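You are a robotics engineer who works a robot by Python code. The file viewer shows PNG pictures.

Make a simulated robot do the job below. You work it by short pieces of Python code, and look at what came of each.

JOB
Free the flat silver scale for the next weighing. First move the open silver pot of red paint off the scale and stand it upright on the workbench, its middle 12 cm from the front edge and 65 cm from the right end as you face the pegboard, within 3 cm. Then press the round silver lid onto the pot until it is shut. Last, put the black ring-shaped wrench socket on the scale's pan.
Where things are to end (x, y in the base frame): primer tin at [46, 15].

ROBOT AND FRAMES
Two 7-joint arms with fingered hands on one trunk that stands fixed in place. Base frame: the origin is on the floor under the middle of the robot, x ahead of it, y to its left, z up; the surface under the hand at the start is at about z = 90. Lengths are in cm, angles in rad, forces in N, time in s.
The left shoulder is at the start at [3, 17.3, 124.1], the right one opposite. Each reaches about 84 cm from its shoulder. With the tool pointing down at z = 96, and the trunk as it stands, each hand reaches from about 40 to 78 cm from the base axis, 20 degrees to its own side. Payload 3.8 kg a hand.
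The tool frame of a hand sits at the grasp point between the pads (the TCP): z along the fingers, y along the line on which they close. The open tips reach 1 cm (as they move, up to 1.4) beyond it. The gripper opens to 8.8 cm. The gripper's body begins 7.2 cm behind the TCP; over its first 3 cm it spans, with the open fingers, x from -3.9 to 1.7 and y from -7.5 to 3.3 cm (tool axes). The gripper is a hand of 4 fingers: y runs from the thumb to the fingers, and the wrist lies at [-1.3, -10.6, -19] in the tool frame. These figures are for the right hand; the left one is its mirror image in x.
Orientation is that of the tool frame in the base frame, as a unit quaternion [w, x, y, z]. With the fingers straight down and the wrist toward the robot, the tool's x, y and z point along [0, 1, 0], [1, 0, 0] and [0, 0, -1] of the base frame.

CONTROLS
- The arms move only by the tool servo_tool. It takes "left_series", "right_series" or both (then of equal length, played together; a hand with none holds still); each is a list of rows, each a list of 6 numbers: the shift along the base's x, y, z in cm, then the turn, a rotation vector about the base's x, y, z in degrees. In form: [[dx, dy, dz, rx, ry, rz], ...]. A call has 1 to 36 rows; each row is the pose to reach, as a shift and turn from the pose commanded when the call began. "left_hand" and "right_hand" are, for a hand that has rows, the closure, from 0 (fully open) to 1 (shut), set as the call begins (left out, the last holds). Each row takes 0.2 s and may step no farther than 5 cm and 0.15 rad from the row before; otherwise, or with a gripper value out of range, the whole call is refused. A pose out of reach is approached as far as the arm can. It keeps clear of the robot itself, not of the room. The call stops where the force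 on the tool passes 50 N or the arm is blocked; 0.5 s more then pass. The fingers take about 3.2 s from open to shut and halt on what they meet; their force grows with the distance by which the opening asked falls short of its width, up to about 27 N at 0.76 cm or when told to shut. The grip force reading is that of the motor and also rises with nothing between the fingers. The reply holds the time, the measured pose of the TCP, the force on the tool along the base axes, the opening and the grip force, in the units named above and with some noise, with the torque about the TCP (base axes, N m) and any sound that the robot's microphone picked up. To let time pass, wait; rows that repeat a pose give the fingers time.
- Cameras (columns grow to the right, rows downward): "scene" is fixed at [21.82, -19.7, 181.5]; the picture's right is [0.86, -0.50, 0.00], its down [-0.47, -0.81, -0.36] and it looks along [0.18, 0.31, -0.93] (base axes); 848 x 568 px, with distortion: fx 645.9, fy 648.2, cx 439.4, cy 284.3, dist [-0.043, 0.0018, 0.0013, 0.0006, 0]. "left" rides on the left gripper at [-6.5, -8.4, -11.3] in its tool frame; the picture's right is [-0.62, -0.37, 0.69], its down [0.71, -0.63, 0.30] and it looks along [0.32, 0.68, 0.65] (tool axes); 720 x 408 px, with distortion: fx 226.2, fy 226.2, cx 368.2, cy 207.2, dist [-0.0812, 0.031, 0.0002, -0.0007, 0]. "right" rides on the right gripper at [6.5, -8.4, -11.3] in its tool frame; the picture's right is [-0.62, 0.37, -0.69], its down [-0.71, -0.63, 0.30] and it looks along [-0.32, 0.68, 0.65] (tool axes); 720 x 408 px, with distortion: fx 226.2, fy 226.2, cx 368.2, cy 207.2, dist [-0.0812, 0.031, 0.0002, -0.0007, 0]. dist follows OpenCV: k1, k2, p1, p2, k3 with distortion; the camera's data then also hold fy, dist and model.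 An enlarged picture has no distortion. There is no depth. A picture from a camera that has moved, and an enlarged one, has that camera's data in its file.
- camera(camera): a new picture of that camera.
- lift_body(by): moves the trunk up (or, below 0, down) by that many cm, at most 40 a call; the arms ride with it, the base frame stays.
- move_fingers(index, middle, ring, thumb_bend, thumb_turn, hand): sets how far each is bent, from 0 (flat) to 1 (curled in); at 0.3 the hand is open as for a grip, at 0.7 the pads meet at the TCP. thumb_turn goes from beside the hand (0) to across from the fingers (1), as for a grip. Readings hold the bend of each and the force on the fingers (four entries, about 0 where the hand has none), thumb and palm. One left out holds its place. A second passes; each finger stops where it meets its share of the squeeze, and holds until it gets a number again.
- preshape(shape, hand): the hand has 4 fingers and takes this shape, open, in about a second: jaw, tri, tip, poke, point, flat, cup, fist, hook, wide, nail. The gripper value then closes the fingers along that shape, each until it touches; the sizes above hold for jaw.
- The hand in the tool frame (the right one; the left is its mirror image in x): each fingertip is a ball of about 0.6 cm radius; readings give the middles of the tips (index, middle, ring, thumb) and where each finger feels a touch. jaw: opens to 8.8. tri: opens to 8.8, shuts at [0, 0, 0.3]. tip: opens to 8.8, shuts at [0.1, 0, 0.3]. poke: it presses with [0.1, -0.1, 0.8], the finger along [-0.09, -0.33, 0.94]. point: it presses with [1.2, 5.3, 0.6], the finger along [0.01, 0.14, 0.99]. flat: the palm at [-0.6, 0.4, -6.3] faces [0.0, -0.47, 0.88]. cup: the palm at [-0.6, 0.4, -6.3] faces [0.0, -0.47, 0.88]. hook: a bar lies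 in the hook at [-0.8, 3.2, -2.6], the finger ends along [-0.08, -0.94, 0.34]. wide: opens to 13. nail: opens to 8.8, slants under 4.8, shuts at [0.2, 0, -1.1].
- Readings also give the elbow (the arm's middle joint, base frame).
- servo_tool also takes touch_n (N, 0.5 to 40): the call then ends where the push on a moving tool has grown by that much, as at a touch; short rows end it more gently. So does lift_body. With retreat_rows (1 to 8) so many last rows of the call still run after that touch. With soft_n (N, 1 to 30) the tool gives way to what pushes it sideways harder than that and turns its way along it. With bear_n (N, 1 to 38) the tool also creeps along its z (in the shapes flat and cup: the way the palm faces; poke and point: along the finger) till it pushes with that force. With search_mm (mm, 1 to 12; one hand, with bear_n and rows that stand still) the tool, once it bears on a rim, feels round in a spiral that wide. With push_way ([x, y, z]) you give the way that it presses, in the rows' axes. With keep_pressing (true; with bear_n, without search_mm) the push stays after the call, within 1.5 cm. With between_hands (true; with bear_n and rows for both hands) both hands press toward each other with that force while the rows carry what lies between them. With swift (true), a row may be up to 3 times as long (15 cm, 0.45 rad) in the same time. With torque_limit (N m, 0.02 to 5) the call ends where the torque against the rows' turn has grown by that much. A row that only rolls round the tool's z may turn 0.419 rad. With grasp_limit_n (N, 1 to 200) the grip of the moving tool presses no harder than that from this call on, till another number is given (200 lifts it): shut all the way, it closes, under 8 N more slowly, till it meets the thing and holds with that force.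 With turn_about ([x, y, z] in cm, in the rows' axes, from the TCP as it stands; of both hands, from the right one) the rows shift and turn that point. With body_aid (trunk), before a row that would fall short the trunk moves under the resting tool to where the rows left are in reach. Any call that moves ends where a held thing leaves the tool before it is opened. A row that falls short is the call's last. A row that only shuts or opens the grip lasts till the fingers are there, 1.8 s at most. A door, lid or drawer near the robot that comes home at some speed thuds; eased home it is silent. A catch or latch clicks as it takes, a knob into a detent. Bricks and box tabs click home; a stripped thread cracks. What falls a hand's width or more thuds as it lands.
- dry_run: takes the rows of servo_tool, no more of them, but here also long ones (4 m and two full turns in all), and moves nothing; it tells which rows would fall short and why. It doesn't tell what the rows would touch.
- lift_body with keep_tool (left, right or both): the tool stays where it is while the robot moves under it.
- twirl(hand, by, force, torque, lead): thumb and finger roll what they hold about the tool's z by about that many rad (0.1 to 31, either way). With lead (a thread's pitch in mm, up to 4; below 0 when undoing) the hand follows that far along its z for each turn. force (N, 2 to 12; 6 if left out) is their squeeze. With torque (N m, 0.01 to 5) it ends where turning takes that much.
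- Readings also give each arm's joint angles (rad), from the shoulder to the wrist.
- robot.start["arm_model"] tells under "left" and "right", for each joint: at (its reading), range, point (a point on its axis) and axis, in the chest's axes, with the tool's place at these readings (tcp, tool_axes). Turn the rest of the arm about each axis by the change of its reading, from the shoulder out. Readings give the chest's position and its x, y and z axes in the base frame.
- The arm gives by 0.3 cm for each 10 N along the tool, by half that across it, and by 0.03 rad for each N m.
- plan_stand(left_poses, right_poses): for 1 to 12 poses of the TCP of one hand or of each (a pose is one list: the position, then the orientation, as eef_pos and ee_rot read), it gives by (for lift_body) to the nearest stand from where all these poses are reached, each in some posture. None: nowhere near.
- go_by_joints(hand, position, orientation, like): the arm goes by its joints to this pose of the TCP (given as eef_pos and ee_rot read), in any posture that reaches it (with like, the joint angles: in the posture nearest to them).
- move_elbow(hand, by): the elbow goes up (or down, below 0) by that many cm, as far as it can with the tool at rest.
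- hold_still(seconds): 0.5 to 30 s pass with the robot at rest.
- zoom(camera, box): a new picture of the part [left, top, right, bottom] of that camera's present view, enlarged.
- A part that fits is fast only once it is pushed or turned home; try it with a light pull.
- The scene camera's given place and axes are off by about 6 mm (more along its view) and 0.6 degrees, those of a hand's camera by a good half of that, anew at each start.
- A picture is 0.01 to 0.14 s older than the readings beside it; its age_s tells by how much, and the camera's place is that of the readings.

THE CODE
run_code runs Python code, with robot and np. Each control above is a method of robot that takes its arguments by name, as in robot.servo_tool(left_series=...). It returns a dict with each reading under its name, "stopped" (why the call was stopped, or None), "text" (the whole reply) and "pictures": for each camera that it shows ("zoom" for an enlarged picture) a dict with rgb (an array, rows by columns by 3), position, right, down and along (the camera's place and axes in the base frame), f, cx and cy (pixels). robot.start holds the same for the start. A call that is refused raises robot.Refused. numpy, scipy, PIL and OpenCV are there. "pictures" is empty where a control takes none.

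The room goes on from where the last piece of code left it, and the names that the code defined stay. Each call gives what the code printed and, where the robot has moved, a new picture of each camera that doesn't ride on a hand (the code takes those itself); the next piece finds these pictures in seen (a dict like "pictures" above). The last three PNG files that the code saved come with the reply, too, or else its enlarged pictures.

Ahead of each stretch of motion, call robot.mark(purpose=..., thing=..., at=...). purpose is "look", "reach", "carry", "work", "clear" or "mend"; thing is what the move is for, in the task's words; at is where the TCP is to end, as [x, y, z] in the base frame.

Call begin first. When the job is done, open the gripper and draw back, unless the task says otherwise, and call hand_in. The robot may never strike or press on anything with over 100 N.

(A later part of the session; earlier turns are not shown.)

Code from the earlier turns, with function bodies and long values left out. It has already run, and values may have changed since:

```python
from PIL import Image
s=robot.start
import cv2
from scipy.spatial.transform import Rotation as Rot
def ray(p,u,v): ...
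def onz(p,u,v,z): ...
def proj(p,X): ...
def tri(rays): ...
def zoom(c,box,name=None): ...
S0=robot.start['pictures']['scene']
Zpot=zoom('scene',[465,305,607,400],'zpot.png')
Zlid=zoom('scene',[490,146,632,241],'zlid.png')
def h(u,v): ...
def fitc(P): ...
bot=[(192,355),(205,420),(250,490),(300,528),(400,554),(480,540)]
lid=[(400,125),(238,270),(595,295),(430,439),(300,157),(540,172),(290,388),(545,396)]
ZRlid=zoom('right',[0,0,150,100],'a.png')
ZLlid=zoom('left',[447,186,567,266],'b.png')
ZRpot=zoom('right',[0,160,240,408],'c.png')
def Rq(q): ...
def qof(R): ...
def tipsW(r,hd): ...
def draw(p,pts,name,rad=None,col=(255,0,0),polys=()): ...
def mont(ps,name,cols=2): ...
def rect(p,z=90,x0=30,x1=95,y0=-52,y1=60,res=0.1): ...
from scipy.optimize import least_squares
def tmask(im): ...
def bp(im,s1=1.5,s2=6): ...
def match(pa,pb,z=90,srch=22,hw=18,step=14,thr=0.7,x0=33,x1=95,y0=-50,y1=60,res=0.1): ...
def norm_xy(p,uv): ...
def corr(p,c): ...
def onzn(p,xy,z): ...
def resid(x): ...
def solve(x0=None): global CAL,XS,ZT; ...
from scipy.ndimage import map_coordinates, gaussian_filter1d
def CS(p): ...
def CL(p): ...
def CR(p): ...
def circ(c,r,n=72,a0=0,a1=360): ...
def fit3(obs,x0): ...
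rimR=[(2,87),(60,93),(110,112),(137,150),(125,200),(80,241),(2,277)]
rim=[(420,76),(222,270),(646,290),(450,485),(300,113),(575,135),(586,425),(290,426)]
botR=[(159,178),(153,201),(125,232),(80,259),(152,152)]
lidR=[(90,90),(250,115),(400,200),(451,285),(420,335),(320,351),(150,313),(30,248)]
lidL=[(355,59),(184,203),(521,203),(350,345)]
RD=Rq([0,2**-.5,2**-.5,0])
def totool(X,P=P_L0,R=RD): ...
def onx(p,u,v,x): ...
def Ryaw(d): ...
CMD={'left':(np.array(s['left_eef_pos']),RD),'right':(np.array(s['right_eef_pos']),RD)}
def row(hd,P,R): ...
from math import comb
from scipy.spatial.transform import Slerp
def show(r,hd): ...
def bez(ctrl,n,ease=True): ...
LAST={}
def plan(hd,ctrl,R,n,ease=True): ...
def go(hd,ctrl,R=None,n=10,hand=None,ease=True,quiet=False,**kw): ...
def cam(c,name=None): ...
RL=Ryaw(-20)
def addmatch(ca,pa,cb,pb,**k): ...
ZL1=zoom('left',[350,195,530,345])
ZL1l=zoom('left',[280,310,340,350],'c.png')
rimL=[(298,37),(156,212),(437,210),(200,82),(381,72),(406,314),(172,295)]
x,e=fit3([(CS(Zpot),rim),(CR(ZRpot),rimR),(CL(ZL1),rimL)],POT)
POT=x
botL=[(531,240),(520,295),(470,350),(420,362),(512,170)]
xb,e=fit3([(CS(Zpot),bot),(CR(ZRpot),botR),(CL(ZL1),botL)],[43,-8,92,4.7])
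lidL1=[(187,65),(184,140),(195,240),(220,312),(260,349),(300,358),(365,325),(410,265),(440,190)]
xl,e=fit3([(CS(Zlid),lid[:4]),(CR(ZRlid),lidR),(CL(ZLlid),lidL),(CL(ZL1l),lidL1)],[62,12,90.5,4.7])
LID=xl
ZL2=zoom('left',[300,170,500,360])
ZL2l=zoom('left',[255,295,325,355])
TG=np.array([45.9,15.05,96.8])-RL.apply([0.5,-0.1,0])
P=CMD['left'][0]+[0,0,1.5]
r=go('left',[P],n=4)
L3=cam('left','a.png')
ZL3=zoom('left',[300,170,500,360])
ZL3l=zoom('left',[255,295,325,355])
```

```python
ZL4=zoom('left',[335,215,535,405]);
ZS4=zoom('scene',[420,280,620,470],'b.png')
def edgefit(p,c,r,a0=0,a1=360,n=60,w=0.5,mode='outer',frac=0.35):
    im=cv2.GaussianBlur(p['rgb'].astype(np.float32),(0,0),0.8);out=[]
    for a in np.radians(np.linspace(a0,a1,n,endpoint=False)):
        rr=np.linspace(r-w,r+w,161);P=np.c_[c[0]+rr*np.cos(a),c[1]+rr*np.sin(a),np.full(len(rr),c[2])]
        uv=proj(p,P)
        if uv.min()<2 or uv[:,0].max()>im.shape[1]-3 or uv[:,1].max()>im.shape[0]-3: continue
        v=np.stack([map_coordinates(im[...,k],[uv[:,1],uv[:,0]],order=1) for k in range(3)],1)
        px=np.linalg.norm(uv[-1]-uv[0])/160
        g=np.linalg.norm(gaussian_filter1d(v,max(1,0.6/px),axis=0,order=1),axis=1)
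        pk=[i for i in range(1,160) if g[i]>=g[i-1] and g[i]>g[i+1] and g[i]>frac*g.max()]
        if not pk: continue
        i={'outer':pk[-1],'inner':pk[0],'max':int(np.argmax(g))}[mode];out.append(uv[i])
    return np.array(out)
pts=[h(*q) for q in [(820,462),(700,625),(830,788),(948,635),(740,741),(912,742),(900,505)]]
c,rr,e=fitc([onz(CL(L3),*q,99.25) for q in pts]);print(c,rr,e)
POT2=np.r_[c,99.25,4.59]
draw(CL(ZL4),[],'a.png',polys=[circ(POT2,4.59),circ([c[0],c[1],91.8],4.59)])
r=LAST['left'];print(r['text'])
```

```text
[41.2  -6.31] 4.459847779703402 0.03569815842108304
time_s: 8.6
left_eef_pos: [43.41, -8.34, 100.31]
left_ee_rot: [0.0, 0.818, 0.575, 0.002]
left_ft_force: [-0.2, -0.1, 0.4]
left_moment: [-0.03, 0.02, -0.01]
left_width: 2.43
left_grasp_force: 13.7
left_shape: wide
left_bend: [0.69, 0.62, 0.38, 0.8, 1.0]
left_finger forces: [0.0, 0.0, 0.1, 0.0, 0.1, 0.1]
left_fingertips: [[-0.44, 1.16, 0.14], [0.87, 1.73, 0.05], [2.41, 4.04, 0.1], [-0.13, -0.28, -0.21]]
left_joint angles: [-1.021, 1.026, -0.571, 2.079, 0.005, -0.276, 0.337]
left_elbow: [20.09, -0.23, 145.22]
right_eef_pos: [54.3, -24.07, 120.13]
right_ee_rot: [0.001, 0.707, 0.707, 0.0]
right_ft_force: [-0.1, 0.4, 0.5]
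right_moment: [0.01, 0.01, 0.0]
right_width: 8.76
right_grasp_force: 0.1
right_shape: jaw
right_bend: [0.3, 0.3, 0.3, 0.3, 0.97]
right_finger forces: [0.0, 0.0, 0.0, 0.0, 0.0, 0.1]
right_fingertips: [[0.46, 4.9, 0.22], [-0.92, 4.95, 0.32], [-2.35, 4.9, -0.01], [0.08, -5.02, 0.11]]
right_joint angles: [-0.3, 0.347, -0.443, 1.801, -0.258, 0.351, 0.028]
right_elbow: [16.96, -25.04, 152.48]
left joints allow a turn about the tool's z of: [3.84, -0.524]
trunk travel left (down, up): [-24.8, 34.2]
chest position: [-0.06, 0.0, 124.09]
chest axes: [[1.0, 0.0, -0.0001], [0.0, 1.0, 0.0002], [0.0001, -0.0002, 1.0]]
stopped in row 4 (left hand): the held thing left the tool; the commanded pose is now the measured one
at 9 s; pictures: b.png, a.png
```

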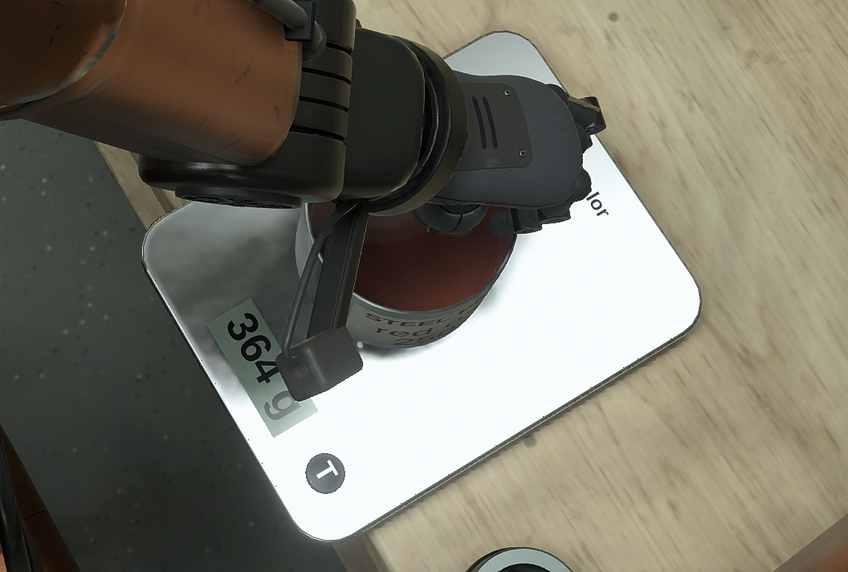

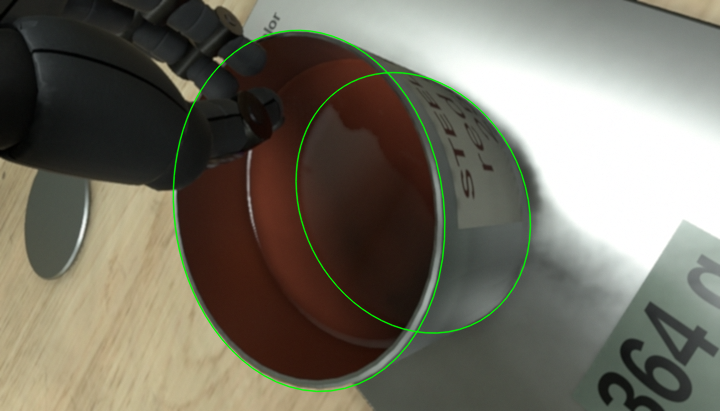

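```python
e1=edgefit(CS(Zpot),POT,4.59,-60,120,40,0.3);e2=edgefit(CL(ZL1),POT,4.59,-40,80,30,0.4);e3=edgefit(CL(ZL1),POT,4.5,170,260,20,0.3,'max')
e4=edgefit(CS(Zpot),POT,4.5,150,280,30,0.25,'inner')
for z in (98.8,99,99.2,99.4):
    A=onzn(CS(Zpot),norm_xy(Zpot,e1),z);c,rr,e=fitc(A)
    print(z,c,rr,e,'L far',np.linalg.norm(onzn(CL(ZL1),norm_xy(ZL1,e2),z)[:,:2]-c,axis=1).mean(),'L near inner',np.median(np.linalg.norm(onzn(CL(ZL1),norm_xy(ZL1,e3),z)[:,:2]-c,axis=1)),'S inner',np.median(np.linalg.norm(onzn(CS(Zpot),norm_xy(Zpot,e4),z)[:,:2]-c,axis=1)))
AM=s['arm_model']
def fk(hd,q,chest=np.array([-0.05,0.0,124.09])):
    m=AM[hd];R=Rot.identity();t=np.zeros(3);pts=[]
    for i in range(7):
        p=np.array(m['point'][i]);a=np.array(m['axis'][i]);pts.append(R.apply(p)+t+chest)
        Ri=Rot.from_rotvec(a*(q[i]-m['at'][i]));t=t+R.apply(p-Ri.apply(p));R=R*Ri
    return R.apply(m['tcp'])+t+chest,R*Rot.from_matrix(np.array(m['tool_axes']).T),np.array(pts)
def ik(hd,P,R,q0):
    rg=np.array(AM[hd]['range']);q0=np.array(q0)
    def f(q):
        p,r_,_=fk(hd,q);return np.r_[p-P,30*(r_*R.inv()).as_rotvec(),0.3*(q-q0)]
    so=least_squares(f,np.clip(q0,rg[:,0]+.03,rg[:,1]-.03),bounds=(rg[:,0]+.02,rg[:,1]-.02));return so.x,np.abs(so.fun[:6]).max()
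def palmR(hd,beta,gam,psi=0):
    sg=1 if hd=='left' else -1
    b,g=np.radians([beta,gam]);n0=np.array([0,-sg,0.]);f0=np.array([np.cos(b),0,-np.sin(b)])
    f=np.cos(g)*f0+np.sin(g)*n0;n=np.cos(g)*n0-np.sin(g)*f0
    a=np.radians(28);y=np.cos(a)*f-np.sin(a)*n;z=np.sin(a)*f+np.cos(a)*n
    return Rot.from_euler('z',psi,degrees=True)*Rot.from_matrix(np.stack([np.cross(y,z),y,z],1))
def sidepose(hd,c,dist,beta,gam,psi=0,tip=(0.92,6.95,-1.05)):
    sg=1 if hd=='left' else -1;R=palmR(hd,beta,gam,psi)
    u=Rot.from_euler('z',psi,degrees=True).apply([0,sg,0])
    return np.array(c)+dist*u-R.apply([sg*tip[0],tip[1],tip[2]]),R
r=LAST['left'];CMD['right']=(np.array([54.31,-24.07,120.12]),RD)
for beta in (45,60,75,90):
    print('beta',beta);ser={}
    for hd in('left','right'):
        q=r[hd+'_joint angles'];ser[hd+'_series']=[]
        for c,d in (([41.2,-6.3,102],7),([41.2,-6.3,96.5],5),([45.9,15,97.5],5),([45.9,15,94.5],5),([63.2,13.1,90.4],5.4)):
            P,R=sidepose(hd,c,d,beta,15);q,e=ik(hd,P,R,q);pts=fk(hd,q)[2]
            print(' ',hd,P,q,round(e,2),'elbow',pts[3],'wrist',pts[5]);ser[hd+'_series'].append(row(hd,P,R))
    print(robot.dry_run(**ser)['text'])
```

```text
98.8 [43.79 -7.96] 4.618055938302059 0.055632609505421995 L far 4.761965504873202 L near inner 4.535414356927458 S inner 4.521334143582289
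99 [43.74 -7.99] 4.606732131178219 0.05549619432374377 L far 4.632740265638282 L near inner 4.5519405540145526 S inner 4.5102475052939806
99.2 [43.68 -8.02] 4.595408324054827 0.05535977914206709 L far 4.503907645634147 L near inner 4.567908018251382 S inner 4.499160867005572
99.4 [43.63 -8.05] 4.584084516930998 0.055223363960388544 L far 4.375499549189512 L near inner 4.575054104939884 S inner 4.488074228717202
beta 45
  left [ 37.23  -1.89 107.27] [-0.05  0.72 -0.03  2.55 -0.6  -0.87  1.74] 0.47 elbow [ 26.91  23.89 144.93] wrist [ 26.64  14.27 116.55]
  left [ 37.23  -3.89 101.77] [-0.06  0.96 -0.04  2.48 -0.52 -1.02  1.65] 0.0 elbow [ 31.31  21.13 139.33] wrist [ 26.02  12.23 111.2 ]
  left [ 41.93  17.41 102.77] [ 0.19  0.76 -0.48  2.21 -1.42 -1.01  2.2 ] 0.01 elbow [ 26.72  30.55 141.75] wrist [ 30.72  33.52 112.19]
  left [41.93 17.41 99.77] [ 0.23  0.86 -0.46  2.16 -1.38 -1.04  2.14] 0.0 elbow [ 28.36  30.92 138.96] wrist [ 30.72  33.53 109.2 ]
  left [59.23 15.91 95.67] [ 0.16  1.18 -0.41  1.45 -1.46 -0.93  2.66] 0.01 elbow [ 33.37  26.4  130.63] wrist [ 48.01  32.03 105.1 ]
  right [ 37.23 -10.71 107.27] [-0.02  0.62 -0.52  2.51  1.92  0.99 -1.08] 0.01 elbow [ 24.16 -27.05 146.63] wrist [ 26.04 -26.83 116.72]
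  right [ 37.23  -8.71 101.77] [ 0.02  0.86 -0.45  2.46  2.08  1.1  -1.24] 0.0 elbow [ 29.32 -25.74 140.98] wrist [ 26.03 -24.82 111.21]
  right [ 41.93  12.59 102.77] [-0.47  1.03 -0.16  2.25  2.78  0.92 -1.2 ] 0.0 elbow [ 29.33  -9.98 141.44] wrist [ 30.73  -3.52 112.2 ]
  right [41.93 12.59 99.77] [-0.45  1.12 -0.17  2.2   2.77  0.97 -1.21] 0.0 elbow [ 30.72  -9.11 138.65] wrist [ 30.73  -3.52 109.21]
  right [59.23 10.29 95.67] [-0.22  1.32 -0.18  1.5   2.26  0.6  -0.78] 0.01 elbow [ 34.32 -12.82 130.83] wrist [ 48.01  -5.81 105.1 ]
every row is in reach
left fingertips at the last pose, as now bent (base frame): [[60.1, 15.8, 95.5], [59.1, 15.8, 94.4], [60.1, 16.7, 91.5], [58.7, 15.5, 96.2]]
right fingertips at the last pose, as now bent (base frame): [[62.9, 9.3, 92.7], [62.0, 9.4, 91.6], [61.0, 9.1, 90.7], [55.7, 11.5, 99.2]]
beta 60
  left [ 38.73  -1.89 108.12] [ 0.53  0.73  0.64  2.45 -0.05 -0.31  1.25] 0.01 elbow [ 24.37  34.38 141.48] wrist [ 30.34  14.22 120.13]
  left [ 38.73  -3.89 102.62] [ 0.46  0.94  0.54  2.39 -0.08 -0.45  1.18] 0.0 elbow [ 28.62  33.07 136.1 ] wrist [ 30.34  12.23 114.63]
  left [ 43.43  17.41 103.62] [ 1.19  0.85  0.83  2.1  -0.15  0.26  0.85] 0.0 elbow [ 15.07  45.58 134.45] wrist [ 35.04  33.52 115.63]
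  left [ 43.43  17.41 100.62] [ 1.17  0.93  0.78  2.07 -0.18  0.23  0.82] 0.0 elbow [ 15.87  46.01 131.99] wrist [ 35.04  33.53 112.63]
  left [60.73 15.91 96.52] [ 0.75  1.26  0.69  1.29 -0.2   0.53  0.91] 0.01 elbow [ 27.51  38.49 124.03] wrist [ 52.33  32.03 108.53]
  right [ 38.73 -10.71 108.12] [ 0.05  0.49 -0.34  2.39  1.59  0.66 -0.53] 0.01 elbow [ 21.06 -28.51 148.58] wrist [ 30.36 -26.83 120.14]
  right [ 38.73  -8.71 102.62] [ 0.06  0.71 -0.33  2.37  1.85  0.73 -0.8 ] 0.0 elbow [ 26.33 -27.31 144.23] wrist [ 30.35 -24.82 114.63]
  right [ 43.43  12.59 103.62] [-0.48  0.93 -0.19  2.14  2.47  0.58 -0.75] 0.0 elbow [ 28.09 -11.43 143.69] wrist [ 35.05  -3.52 115.63]
  right [ 43.43  12.59 100.62] [-0.47  1.03 -0.21  2.11  2.49  0.64 -0.78] 0.0 elbow [ 29.5  -10.27 141.3 ] wrist [ 35.05  -3.52 112.63]
  right [60.73 10.29 96.52] [-0.39  1.35 -0.44  1.34  1.77  0.64  0.09] 0.01 elbow [ 33.28  -8.66 131.49] wrist [ 52.32  -5.82 108.52]
every row is in reach
left fingertips at the last pose, as now bent (base frame): [[61.5, 15.8, 96.2], [60.3, 15.8, 95.3], [60.5, 16.7, 92.3], [60.3, 15.5, 97.2]]
right fingertips at the last pose, as now bent (base frame): [[63.5, 9.3, 92.7], [62.4, 9.4, 91.9], [61.1, 9.1, 91.2], [58.3, 11.5, 100.8]]
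beta 75
  left [ 40.4   -1.89 108.55] [-0.38  0.62 -0.35  2.27  1.55  0.53  0.08] 0.01 elbow [ 23.29  19.25 149.28] wrist [ 35.42  14.23 122.33]
  left [ 40.4   -3.89 103.05] [-0.38  0.82 -0.35  2.23  1.83  0.59 -0.19] 0.0 elbow [ 27.32  16.02 145.43] wrist [ 35.41  12.23 116.82]
  left [ 45.1   17.41 104.05] [-0.11  0.8  -0.72  1.94  1.22  1.    0.06] 0.0 elbow [ 28.08  23.85 143.51] wrist [ 40.1   33.52 117.82]
  left [ 45.1   17.41 101.05] [-0.06  0.88 -0.68  1.91  1.27  0.98 -0.  ] 0.0 elbow [ 29.56  24.22 141.29] wrist [ 40.1   33.53 114.82]
  left [62.4  15.91 96.95] [ 0.04  1.33 -0.67  0.99  1.22  1.16  0.55] 0.01 elbow [ 34.76  22.27 127.79] wrist [ 57.39  32.02 110.72]
  right [ 40.4  -10.71 108.55] [ 0.15  0.48 -0.16  2.22  1.    0.58  0.26] 0.01 elbow [ 20.72 -29.6  148.3 ] wrist [ 35.41 -26.82 122.32]
  right [ 40.4   -8.71 103.05] [ 0.25  0.66 -0.05  2.21  1.22  0.46 -0.  ] 0.0 elbow [ 24.66 -30.64 144.19] wrist [ 35.41 -24.82 116.82]
  right [ 45.1   12.59 104.05] [-0.19  0.91  0.12  1.97  1.7   0.21  0.01] 0.01 elbow [ 29.95 -17.99 142.02] wrist [ 40.12  -3.52 117.82]
  right [ 45.1   12.59 101.05] [-0.23  0.98  0.03  1.95  1.86  0.28 -0.15] 0.0 elbow [ 30.94 -16.15 140.41] wrist [ 40.11  -3.52 114.82]
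  right [62.4  10.29 96.95] [-0.34  1.42 -0.47  1.05  1.24  0.78  0.8 ] 0.02 elbow [ 33.91  -9.17 129.05] wrist [ 57.38  -5.83 110.71]
every row is in reach
left fingertips at the last pose, as now bent (base frame): [[63.1, 15.8, 96.4], [61.6, 15.8, 95.9], [61.1, 16.7, 92.9], [62.2, 15.5, 97.7]]
right fingertips at the last pose, as now bent (base frame): [[64.1, 9.3, 92.5], [62.8, 9.4, 92.0], [61.4, 9.1, 91.7], [61.1, 11.5, 101.7]]
beta 90
  left [ 42.12  -1.89 108.54] [-0.31  0.67 -0.3   2.06  0.98  0.65  0.79] 0.0 elbow [ 24.86  19.6  147.9 ] wrist [ 40.86  14.23 123.13]
  left [ 42.12  -3.89 103.04] [-0.23  0.83 -0.2   2.03  1.13  0.55  0.62] 0.0 elbow [ 28.44  18.92 144.07] wrist [ 40.86  12.23 117.63]
  left [ 46.82  17.41 104.04] [ 0.05  0.8  -0.46  1.72  0.79  1.01  0.62] 0.0 elbow [ 28.12  26.97 142.11] wrist [ 45.55  33.53 118.63]
  left [ 46.82  17.41 101.04] [ 0.09  0.87 -0.44  1.69  0.82  0.97  0.57] 0.0 elbow [ 29.34  27.32 140.06] wrist [ 45.56  33.53 115.63]
  left [64.12 15.91 96.94] [ 0.24  1.57 -0.45  0.26  0.79  1.46  1.16] 0.37 elbow [ 33.88  24.87 118.12] wrist [ 62.29  31.89 111.64]
  right [ 42.12 -10.71 108.54] [ 0.01  0.57 -0.28  2.02  0.71  0.8   0.75] 0.0 elbow [ 23.28 -27.1  147.4 ] wrist [ 40.86 -26.82 123.12]
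  right [ 42.12  -8.71 103.04] [ 0.07  0.72 -0.21  2.01  0.81  0.68  0.63] 0.0 elbow [ 26.66 -27.15 143.92] wrist [ 40.86 -24.82 117.62]
  right [ 46.82  12.59 104.04] [-0.33  0.96 -0.1   1.75  0.94  0.53  1.  ] 0.0 elbow [ 29.92 -14.29 141.82] wrist [ 45.56  -3.53 118.62]
  right [ 46.82  12.59 101.04] [-0.28  1.03 -0.07  1.73  0.97  0.48  0.93] 0.0 elbow [ 31.28 -14.47 139.59] wrist [ 45.56  -3.52 115.62]
  right [64.12 10.29 96.94] [-0.17  1.65 -0.31  0.39  0.73  1.14  1.44] 0.08 elbow [ 34.52 -11.35 119.97] wrist [ 62.75  -5.84 111.53]
left hand would fall short: row 5 (row 5: the arm is stretched; short by 0.5 cm and 0.0 rad; the last pose is in reach with the trunk moved by -5.0 cm; with body_aid the robot looks for a place from which the rows are in reach)
left fingertips at the last pose, as now bent (base frame): [[64.6, 15.8, 96.3], [63.1, 15.8, 96.2], [61.8, 16.7, 93.4], [64.1, 15.5, 97.7]]
right fingertips at the last pose, as now bent (base frame): [[64.6, 9.3, 92.2], [63.2, 9.4, 92.1], [61.8, 9.1, 92.1], [64.1, 11.5, 101.9]]
at 9 s; pictures: scene
```

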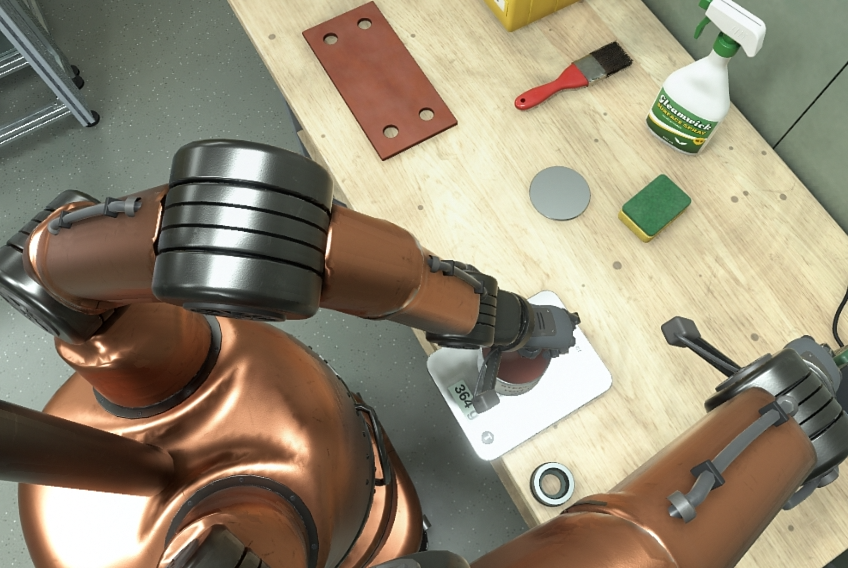

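```python
C0=np.array([41.25,-6.3,97.0]);GAM=20
PL,RLs=sidepose('left',C0,6.6,90,GAM);PR,RRs=sidepose('right',C0,6.6,90,GAM)
print(PL,PR,np.degrees((RLs*CMD['left'][1].inv()).magnitude()),np.degrees((RRs*RD.inv()).magnitude()))
def trap(n,a=0.25,lo=0,hi=1):
    t=np.clip((np.arange(1,n+1)/n-lo)/(hi-lo),0,1);tt=np.linspace(0,1,1001)
    v=np.sin(np.pi/2*np.clip(np.minimum(tt,1-tt)/a,0,1));c=np.cumsum(v);c=(c-c[0])/(c[-1]-c[0]);return np.interp(t,tt,c)
def bezu(ctrl,u):
    ctrl=np.array(ctrl,float);m=len(ctrl)-1;t=np.array(u)[:,None]
    return sum(comb(m,i)*t**i*(1-t)**(m-i)*ctrl[i] for i in range(m+1))
def handpts(hd,P,R,op=1):
    sg=1 if hd=='left' else -1;pts=[]
    for x in(-.5,.93,2.3):
        for tp in ((6.95,-1.05),(4.9,.25),(1,.3)): pts.append([sg*x,*tp])
        pts.append([sg*x,2.4,-6])
    pts+=[[0,-7.05,-1.17],[0,-5,.1],[-6.5*sg,-8.4,-11.3],[1.3*sg,-10.6,-19],[1.3*sg,-5,-12]]
    return P+R.apply(pts)
n=24
CMD['left']=(np.array(LAST['left']['left_eef_pos']),Rq(LAST['left']['left_ee_rot']))
P0=CMD['left'][0]
TLp=bezu([P0,P0+[0,0.5,8],PL+[0,0.5,6],PL+[0,0.5,7],PL],trap(n,0.2));TLr=Slerp([0,1],Rot.concatenate([CMD['left'][1],RLs]))(trap(n,0.25,0.04,0.88))
P0=CMD['right'][0]
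TRp=bezu([P0,P0+[-6,3,-3],PR+[0,-3,6],PR],trap(n,0.25));TRr=Slerp([0,1],Rot.concatenate([RD,RRs]))(trap(n,0.25,0,0.88))
for i in range(n):
    a=handpts('left',TLp[i],TLr[i]);b=handpts('right',TRp[i],TRr[i])
    def dp(a):
        rr=np.maximum(np.linalg.norm(a[:,:2]-C0[:2],axis=1)-4.6,0);dz=np.maximum(a[:,2]-99.2,0);return np.hypot(rr,dz).min()
    print(i,TLp[i],TRp[i],round(dp(a),2),round(dp(b),2),round(np.linalg.norm(a[:,None]-b[None],axis=2).min(),2))
SER=dict(left_series=[row('left',p,q) for p,q in zip(TLp,TLr)],right_series=[row('right',p,q) for p,q in zip(TRp,TRr)])
print(robot.dry_run(**SER)['text'])
```

```text
[ 42.17  -1.71 103.74] [ 42.17 -10.89 103.74] 128.6985953392813 115.4938015462183
0 [ 43.41  -8.32 100.57] [ 54.19 -24.01 120.06] 1.07 25.51 19.99
1 [ 43.4   -8.24 101.27] [ 53.84 -23.82 119.87] 1.74 25.21 19.31
2 [ 43.38  -8.06 102.28] [ 53.28 -23.51 119.56] 2.63 24.74 18.3
3 [ 43.33  -7.73 103.41] [ 52.55 -23.08 119.12] 3.6 24.14 16.33
4 [ 43.26  -7.28 104.5 ] [ 51.71 -22.53 118.56] 4.49 23.43 14.34
5 [ 43.17  -6.76 105.46] [ 50.83 -21.9  117.91] 4.98 22.66 12.67
6 [ 43.07  -6.18 106.28] [ 49.95 -21.22 117.2 ] 5.21 21.78 11.6
7 [ 42.97  -5.59 106.99] [ 49.09 -20.51 116.44] 5.38 20.52 11.2
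8 [ 42.86  -4.99 107.57] [ 48.26 -19.77 115.64] 5.49 19.23 11.43
9 [ 42.75  -4.4  108.05] [ 47.46 -19.02 114.81] 5.54 17.83 12.14
10 [ 42.65  -3.85 108.41] [ 46.7  -18.25 113.94] 5.53 16.12 13.17
11 [ 42.56  -3.34 108.67] [ 45.98 -17.47 113.04] 5.47 14.33 12.31
12 [ 42.47  -2.88 108.81] [ 45.31 -16.7  112.12] 5.35 12.55 11.39
13 [ 42.39  -2.49 108.84] [ 44.69 -15.93 111.19] 5.17 10.8 10.64
14 [ 42.33  -2.16 108.76] [ 44.12 -15.17 110.23] 4.92 9.1 10.06
15 [ 42.28  -1.91 108.55] [ 43.62 -14.43 109.27] 4.52 7.47 9.64
16 [ 42.24  -1.72 108.2 ] [ 43.18 -13.72 108.31] 3.96 5.92 9.36
17 [ 42.21  -1.6  107.72] [ 42.82 -13.05 107.34] 3.37 4.49 9.15
18 [ 42.19  -1.55 107.08] [ 42.53 -12.42 106.39] 2.74 3.19 8.94
19 [ 42.18  -1.55 106.27] [ 42.34 -11.87 105.51] 2.27 2.05 8.66
20 [ 42.17  -1.6  105.38] [ 42.23 -11.44 104.77] 1.4 1.19 8.28
21 [ 42.17  -1.65 104.54] [ 42.18 -11.13 104.2 ] 0.67 0.68 7.9
22 [ 42.17  -1.69 103.95] [ 42.17 -10.95 103.85] 0.44 0.49 7.67
23 [ 42.17  -1.71 103.74] [ 42.17 -10.89 103.74] 0.43 0.43 7.6
every row is in reach
left fingertips at the last pose, as now bent (base frame): [[42.7, -1.9, 103.1], [41.2, -1.9, 103.0], [39.9, -1.2, 100.1], [42.2, -2.0, 104.6]]
right fingertips at the last pose, as now bent (base frame): [[42.6, -11.4, 98.9], [41.2, -11.3, 98.8], [39.8, -11.6, 98.9], [42.1, -10.1, 108.8]]
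at 9 s; pictures: scene
```

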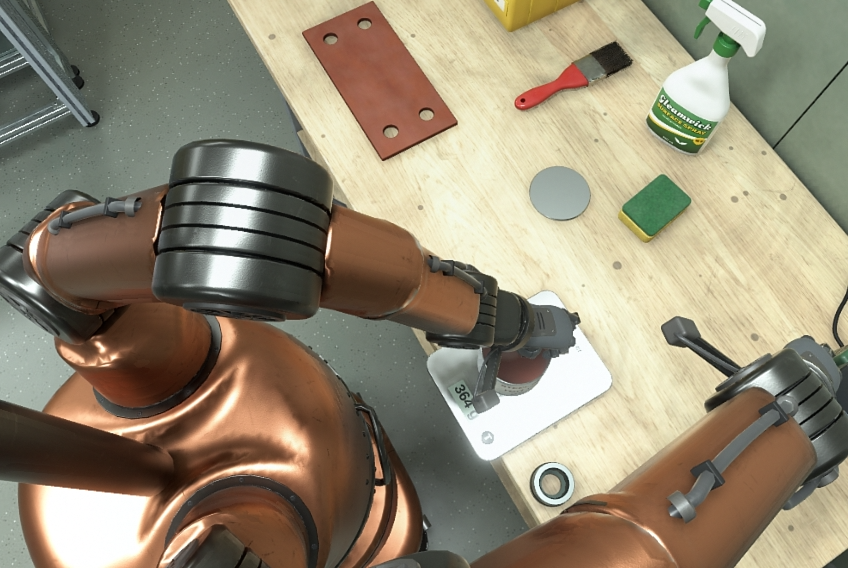

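```python
C1=np.array([41.25,-6.3,100.4])
PL,RLs=sidepose('left',C1,6.8,90,GAM);PR,RRs=sidepose('right',C1,6.8,90,GAM)
n=21
P0=CMD['left'][0]
TLp=bezu([P0,P0+[0,0.3,6],PL+[0,-1,2],PL],trap(n,0.15));TLr=Slerp([0,1],Rot.concatenate([CMD['left'][1],RLs]))(trap(n,0.22,0.03,1))
P0=CMD['right'][0]
TRp=bezu([P0,P0+[-6,3,-3],PR+[0,-3,4],PR],trap(n,0.25));TRr=Slerp([0,1],Rot.concatenate([RD,RRs]))(trap(n,0.25,0,0.95))
print([round(dp(handpts('left',TLp[i],TLr[i])),1) for i in range(n)])
SER=dict(left_series=[row('left',p,q) for p,q in zip(TLp,TLr)],right_series=[row('right',p,q) for p,q in zip(TRp,TRr)])
T={k:list(v) for k,v in SER.items()}
for c,d in (([41.25,-6.3,97],6),([41.25,-6.3,97],4.0),([45.9,15,98.5],4.0),([45.9,15,95],4.0)):
    for hd in('left','right'): T[hd+'_series'].append(row(hd,*sidepose(hd,c,d,90,GAM)))
t=robot.dry_run(**T)['text'];print(t)
if t.startswith('every row'):
    robot.mark(purpose='mend',thing='open silver pot of red paint',at=[float(a) for a in sidepose('left',C0,5.1,90,GAM)[0]])
    r=robot.servo_tool(**SER,left_hand=0.0,grasp_limit_n=200)
    if not r['stopped']:
        CMD['left']=(PL,RLs);CMD['right']=(PR,RRs)
        r=robot.preshape(shape='wide',hand='right')
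    print(r['text'])
    print(tipsW(r,'left'),tipsW(r,'right'))
    L5=cam('left','a.png');R5=cam('right','b.png')
```

```text
[np.float64(1.0), np.float64(1.6), np.float64(2.3), np.float64(2.9), np.float64(3.5), np.float64(3.7), np.float64(3.8), np.float64(3.8), np.float64(3.8), np.float64(3.8), np.float64(3.8), np.float64(3.8), np.float64(3.7), np.float64(3.7), np.float64(3.7), np.float64(3.5), np.float64(3.2), np.float64(3.0), np.float64(2.8), np.float64(2.6), np.float64(2.5)]
every row is in reach
left fingertips at the last pose, as now bent (base frame): [[47.3, 16.8, 101.1], [45.8, 16.8, 101.0], [44.5, 17.5, 98.1], [46.8, 16.7, 102.6]]
right fingertips at the last pose, as now bent (base frame): [[47.3, 12.5, 96.9], [45.9, 12.6, 96.8], [44.5, 12.3, 96.9], [46.8, 13.8, 106.8]]
time_s: 14.9
left_eef_pos: [42.19, -1.6, 106.88]
left_ee_rot: [0.003, 0.0, 0.756, -0.655]
left_ft_force: [-1.1, 0.4, 0.5]
left_moment: [0.01, 0.03, 0.02]
left_width: 12.99
left_grasp_force: 0.1
left_shape: wide
left_bend: [0.13, 0.15, 0.12, 0.0, 1.0]
left_finger forces: [0.1, 0.0, 0.0, 0.0, 0.1, 0.1]
left_fingertips: [[-0.62, 7.02, -1.19], [0.94, 7.05, -1.16], [2.28, 7.08, -1.46], [-0.02, -7.14, -1.25]]
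left_joint angles: [-0.012, 0.707, -0.009, 2.059, 0.915, 0.565, 0.747]
left_elbow: [26.94, 24.64, 145.18]
right_eef_pos: [42.07, -11.17, 107.18]
right_ee_rot: [-0.656, 0.755, -0.001, -0.001]
right_ft_force: [0.2, 0.1, 0.0]
right_moment: [-0.01, 0.01, 0.0]
right_width: 12.71
right_grasp_force: 0.0
right_shape: wide
right_bend: [0.14, 0.16, 0.14, 0.0, 1.0]
right_finger forces: [0.1, 0.0, 0.1, 0.1, 0.0, 0.0]
right_fingertips: [[0.52, 6.88, -1.12], [-0.91, 6.98, -1.03], [-2.23, 6.93, -1.33], [-0.24, -6.96, -1.22]]
right_joint angles: [0.072, 0.637, -0.284, 1.997, 0.806, 0.862, 0.618]
right_elbow: [24.49, -27.56, 145.79]
trunk travel left (down, up): [-24.8, 34.2]
chest position: [-0.05, 0.02, 124.09]
chest axes: [[1.0, 0.0, -0.0003], [0.0, 1.0, 0.0], [0.0003, 0.0, 1.0]]
[[ 42.83   0.58 100.1 ]
 [ 41.27   0.55 100.06]
 [ 39.93   0.84 100.07]
 [ 42.18  -1.38 114.13]] [[ 42.57 -13.24 100.52]
 [ 41.14 -13.16 100.41]
 [ 39.82 -13.45 100.51]
 [ 41.85 -11.41 114.24]]
at 15 s; pictures: scene, a.png, b.png
```

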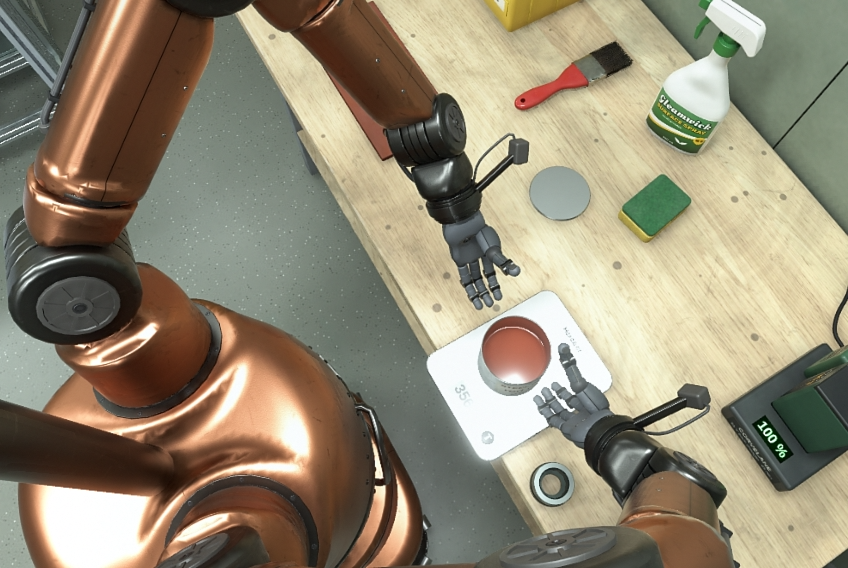

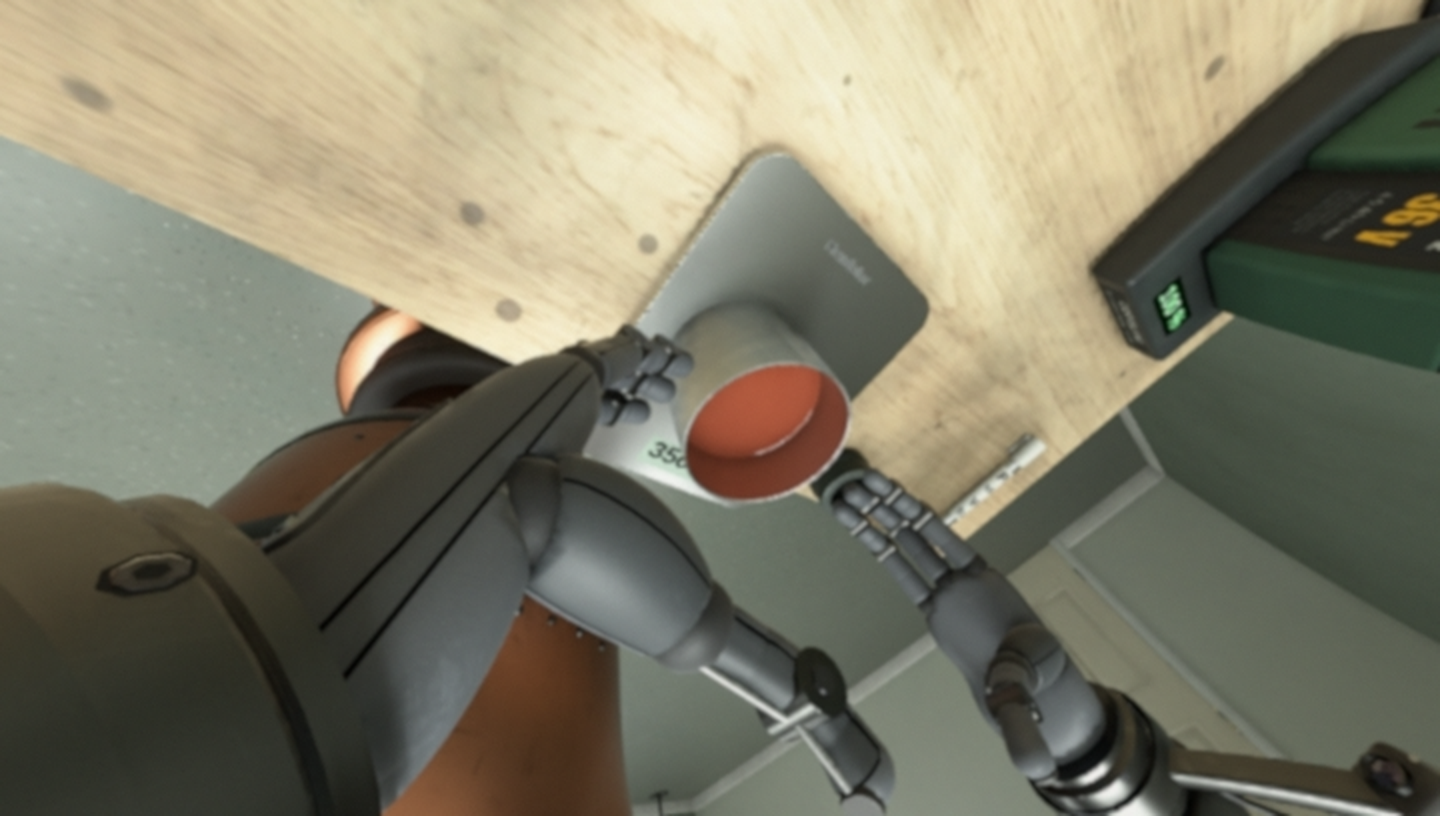

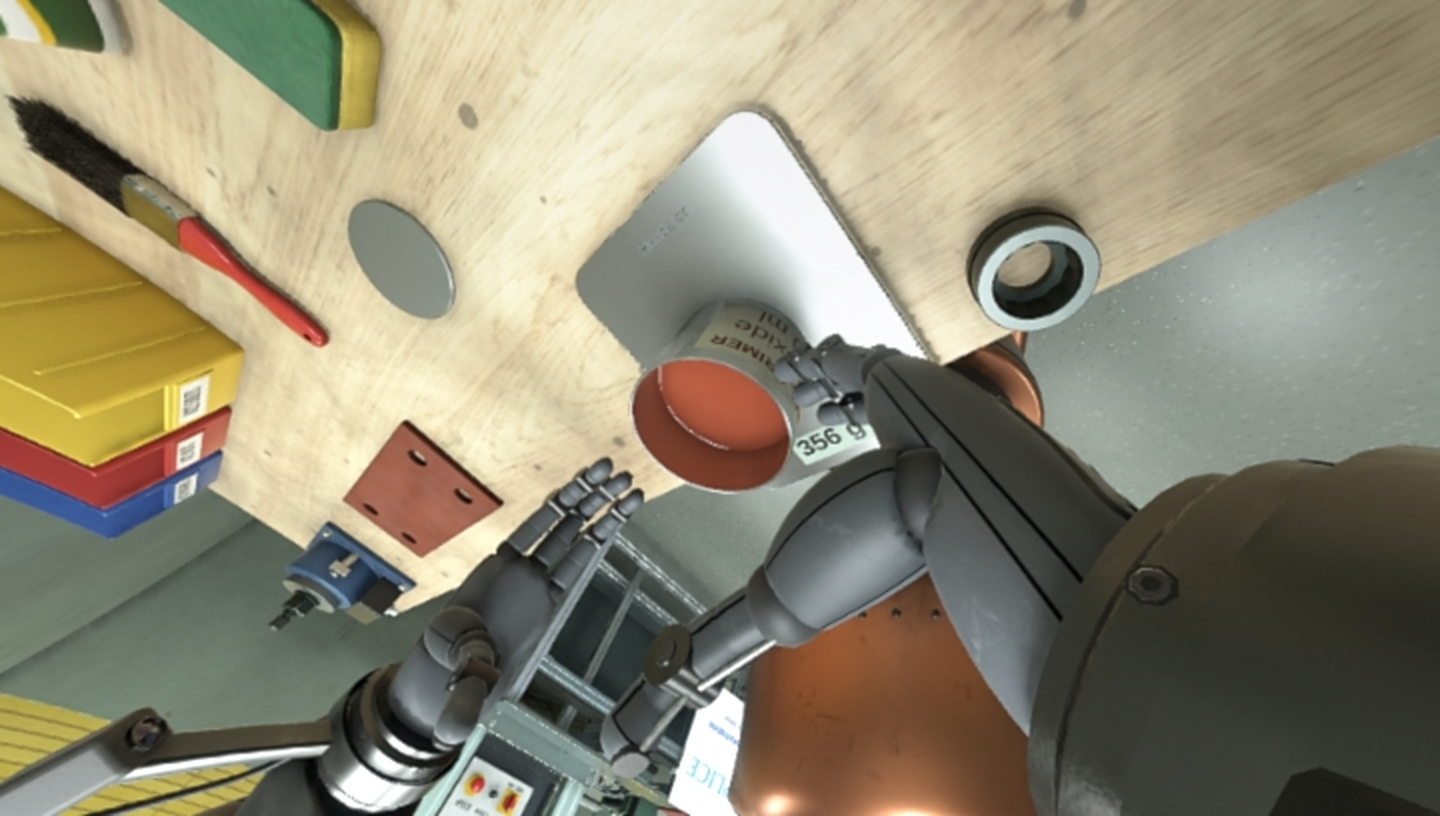

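```python
addmatch('scene',S0,'left',L5);addmatch('scene',S0,'right',R5);addmatch('left',L5,'right',R5)
solve(XS)
ZS5=zoom('scene',[445,305,587,400]);ZL5=zoom('left',[310,135,460,265]);ZR5=zoom('right',[285,135,435,265]);ZR5l=zoom('right',[160,90,245,170],'c.png')
def fitrim(views,x0,w=0.3,it=2,fixr=None,fixz=None,mode='outer'):
    x=np.array(x0,float)
    for k in range(it):
        obs=[]
        for p in views:
            d=x[:2]-p['position'][:2];a=np.degrees(np.arctan2(d[1],d[0]))
            obs.append((p,edgefit(p,x,x[3],a-85,a+85,40,w if k==0 else min(w,0.2),mode)))
        def f(y):
            e=np.concatenate([np.linalg.norm(onzn(p,norm_xy(p,uv),y[2])[:,:2]-y[:2],axis=1)-y[3] for p,uv in obs])
            return np.r_[e,[] if fixr is None else 50*(y[3]-fixr),[] if fixz is None else 50*(y[2]-fixz)]
        so_=least_squares(f,x,loss='cauchy',f_scale=0.04);x=so_.x
    return x,np.median(np.abs(so_.fun))
V=[CS(ZS5),CL(ZL5),CR(ZR5)]
POT2,e=fitrim(V,[41.2,-6.3,99.1,4.6],0.4);print(POT2,e)
for v in V: print(fitrim([v],POT2,fixz=POT2[2]))
ims=[]
for v in V:
    draw(v,[],'t.png',polys=[circ(POT2,POT2[3]),circ([*POT2[:2],91.8],POT2[3])]);ims.append(np.array(Image.open('t.png')))
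mont(ims+[ZR5l],'t.png')
```

```text
scene left 170
scene right 332
left right 52
scene [-0.11  0.71  0.75 -0.19  0.15 -0.02] [0.1  0.12 0.06 0.07 0.06 0.03]
left [-0.21 -0.29  0.64 -0.18 -0.05 -0.02] [0.03 0.03 0.02 0.04 0.04 0.02]
right [ 0.19 -0.14 -0.33  0.04 -0.17  0.09] [0.03 0.03 0.03 0.04 0.04 0.03]
z 89.98152704715422 0.01524181621338373 kn res [-0.69  0.02  0.16 -0.32 -0.53  0.29  1.06 -0.84 -0.21 -0.26 -0.6  -1.63
  0.59 -0.04 -1.14 -2.16 -0.71 -0.46 -0.7  -1.6  -1.65 -0.64  0.23 -2.31]
scene left 434 [-0.01  0.02] [0.02 0.03]
scene right 375 [-0.01 -0.01] [0.02 0.03]
left right 261 [0.01 0.01] [0.01 0.03]
scene left 140 [-0.01  0.01] [0.02 0.02]
right left 301 [0.02 0.05] [0.02 0.05]
scene left 170 [ 0.01 -0.  ] [0.02 0.02]
scene right 332 [ 0.01 -0.01] [0.01 0.03]
left right 52 [-0.02  0.01] [0.02 0.02]
[41.12 -6.48 99.26  4.65] 0.023880215632754886
(array([41.19, -6.45, 99.26,  4.61]), np.float64(0.002739469195101485))
(array([41.06, -6.54, 99.26,  4.59]), np.float64(0.010835173959049982))
(array([41.06, -6.47, 99.26,  4.63]), np.float64(0.03706827708887683))
at 15 s; pictures: c.png, t.png
```

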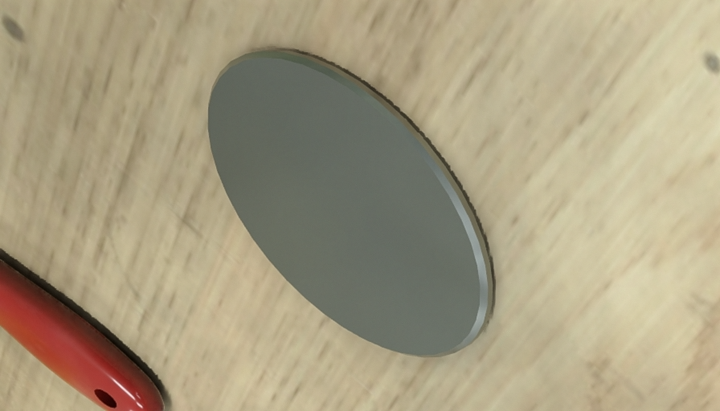

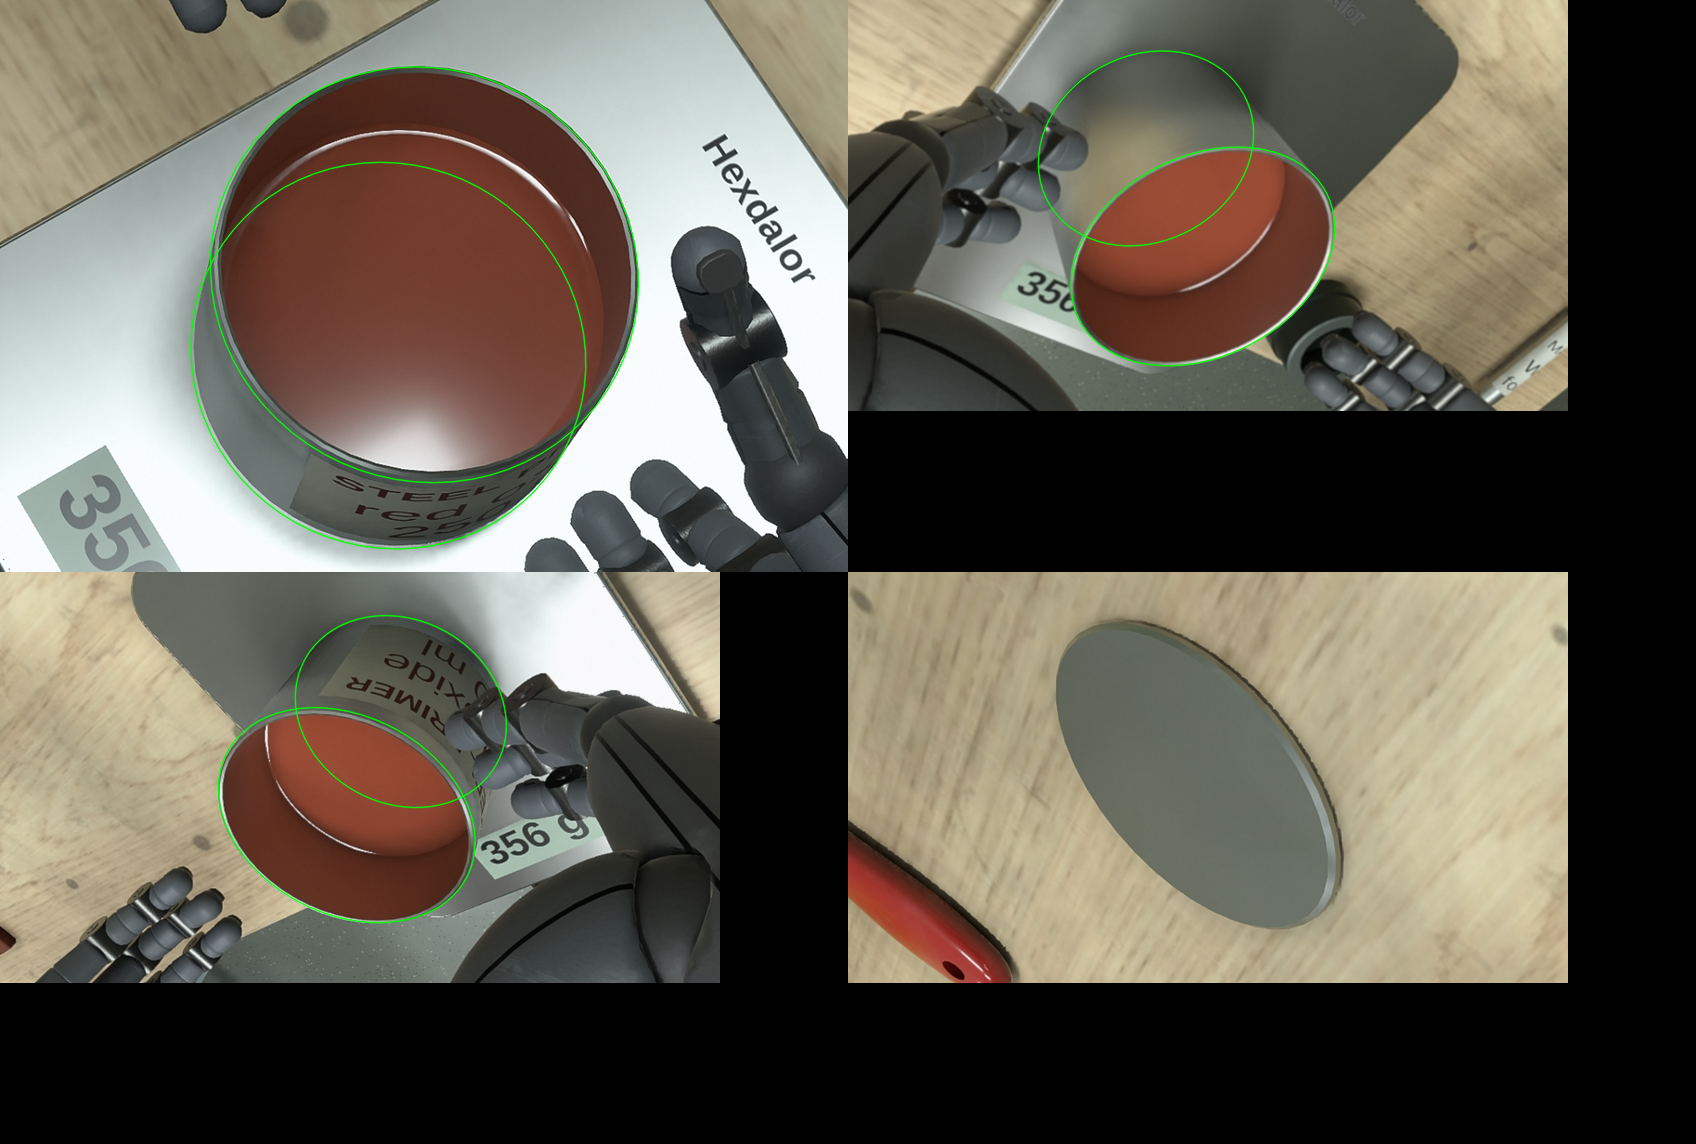

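```python
def show2(r):
    print('t',r['time_s'],'stopped',r['stopped'])
    for hd in('left','right'):
        print(hd,*[f"{k}={r.get(hd+'_'+k)}" for k in ('eef_pos','ee_rot','ft_force','mean force','width','bend','finger forces')],sep='\n  ')
        print('  tips',tipsW(r,hd).round(2).tolist())
        if r.get(hd+'_touch') is not None: print('  touch',r[hd+'_touch'])
    print(r['text'].split('chest axes')[-1].split('\n',1)[-1] if '\n' in r['text'].split('chest axes')[-1] else '')
def rows_of(ctrl,n,a=0.4): return [[float(v) for v in p]+[0,0,0] for p in bezu([[0,0,0]]+list(ctrl),trap(n,a))]
dL=np.array([41.15-41.3,-1.28-0.55,96.8-100.12]);dR=np.array([41.15-41.16,-11.68+13.25,96.8-100.36])
r=robot.servo_tool(left_series=rows_of([[0,0,-2.6],dL],6),right_series=rows_of([[0,0,-2.8],dR],6),right_hand=0.0);show2(r)
r=robot.servo_tool(left_series=[[0]*6]*6,right_series=[[0]*6]*6,bear_n=11,between_hands=True);show2(r)
ZS6=zoom('scene',[430,280,620,420],'a.png')
```

```text
t 16.5 stopped None
left
  eef_pos=[41.9, -3.45, 103.58]
  ee_rot=[0.003, -0.001, 0.756, -0.654]
  ft_force=[-0.2, 0.1, -0.2]
  mean force=None
  width=12.99
  bend=[0.13, 0.15, 0.12, 0.0, 1.0]
  finger forces=[0.1, 0.0, 0.1, 0.1, 0.0, 0.0]
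  tips [[42.53, -1.26, 96.81], [40.97, -1.29, 96.77], [39.63, -1.0, 96.78], [41.9, -3.24, 110.83]]
right
  eef_pos=[42.12, -9.46, 103.56]
  ee_rot=[-0.656, 0.755, -0.001, -0.001]
  ft_force=[-1.3, 0.6, -0.1]
  mean force=None
  width=12.92
  bend=[0.13, 0.15, 0.12, 0.0, 1.0]
  finger forces=[0.0, 0.0, 0.0, 0.0, 0.0, 0.0]
  tips [[42.57, -11.62, 96.66], [41.21, -11.52, 96.7], [39.79, -11.84, 96.66], [42.16, -9.81, 110.65]]

t 18.2 stopped None
left
  eef_pos=[42.05, -4.04, 103.6]
  ee_rot=[0.003, -0.001, 0.765, -0.645]
  ft_force=[-0.2, 11.1, 0.7]
  mean force=[-0.45, 6.98, 1.71]
  width=13.0
  bend=[0.13, 0.13, 0.12, 0.0, 1.0]
  finger forces=[1.4, 9.0, 0.0, 0.0, 0.0, 0.0]
  tips [[42.6, -1.6, 96.92], [41.1, -1.48, 96.67], [39.78, -1.42, 96.86], [42.05, -4.01, 110.85]]
  touch [[-0.3, 6.91, -0.87], [1.19, 7.73, -0.79], None, None]
right
  eef_pos=[42.23, -8.83, 103.48]
  ee_rot=[-0.645, 0.764, -0.002, 0.0]
  ft_force=[-0.4, -12.2, 1.1]
  mean force=[-0.16, -7.21, 1.62]
  width=12.97
  bend=[0.13, 0.13, 0.12, 0.0, 1.0]
  finger forces=[0.9, 10.0, 0.1, 0.0, 0.0, 0.0]
  tips [[42.69, -11.13, 96.81], [41.25, -11.37, 96.37], [39.89, -11.4, 96.65], [42.3, -8.89, 110.61]]
  touch [[0.24, 6.89, -0.86], [-0.73, 7.74, -0.87], None, None]
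at 18 s; pictures: scene, a.png
```

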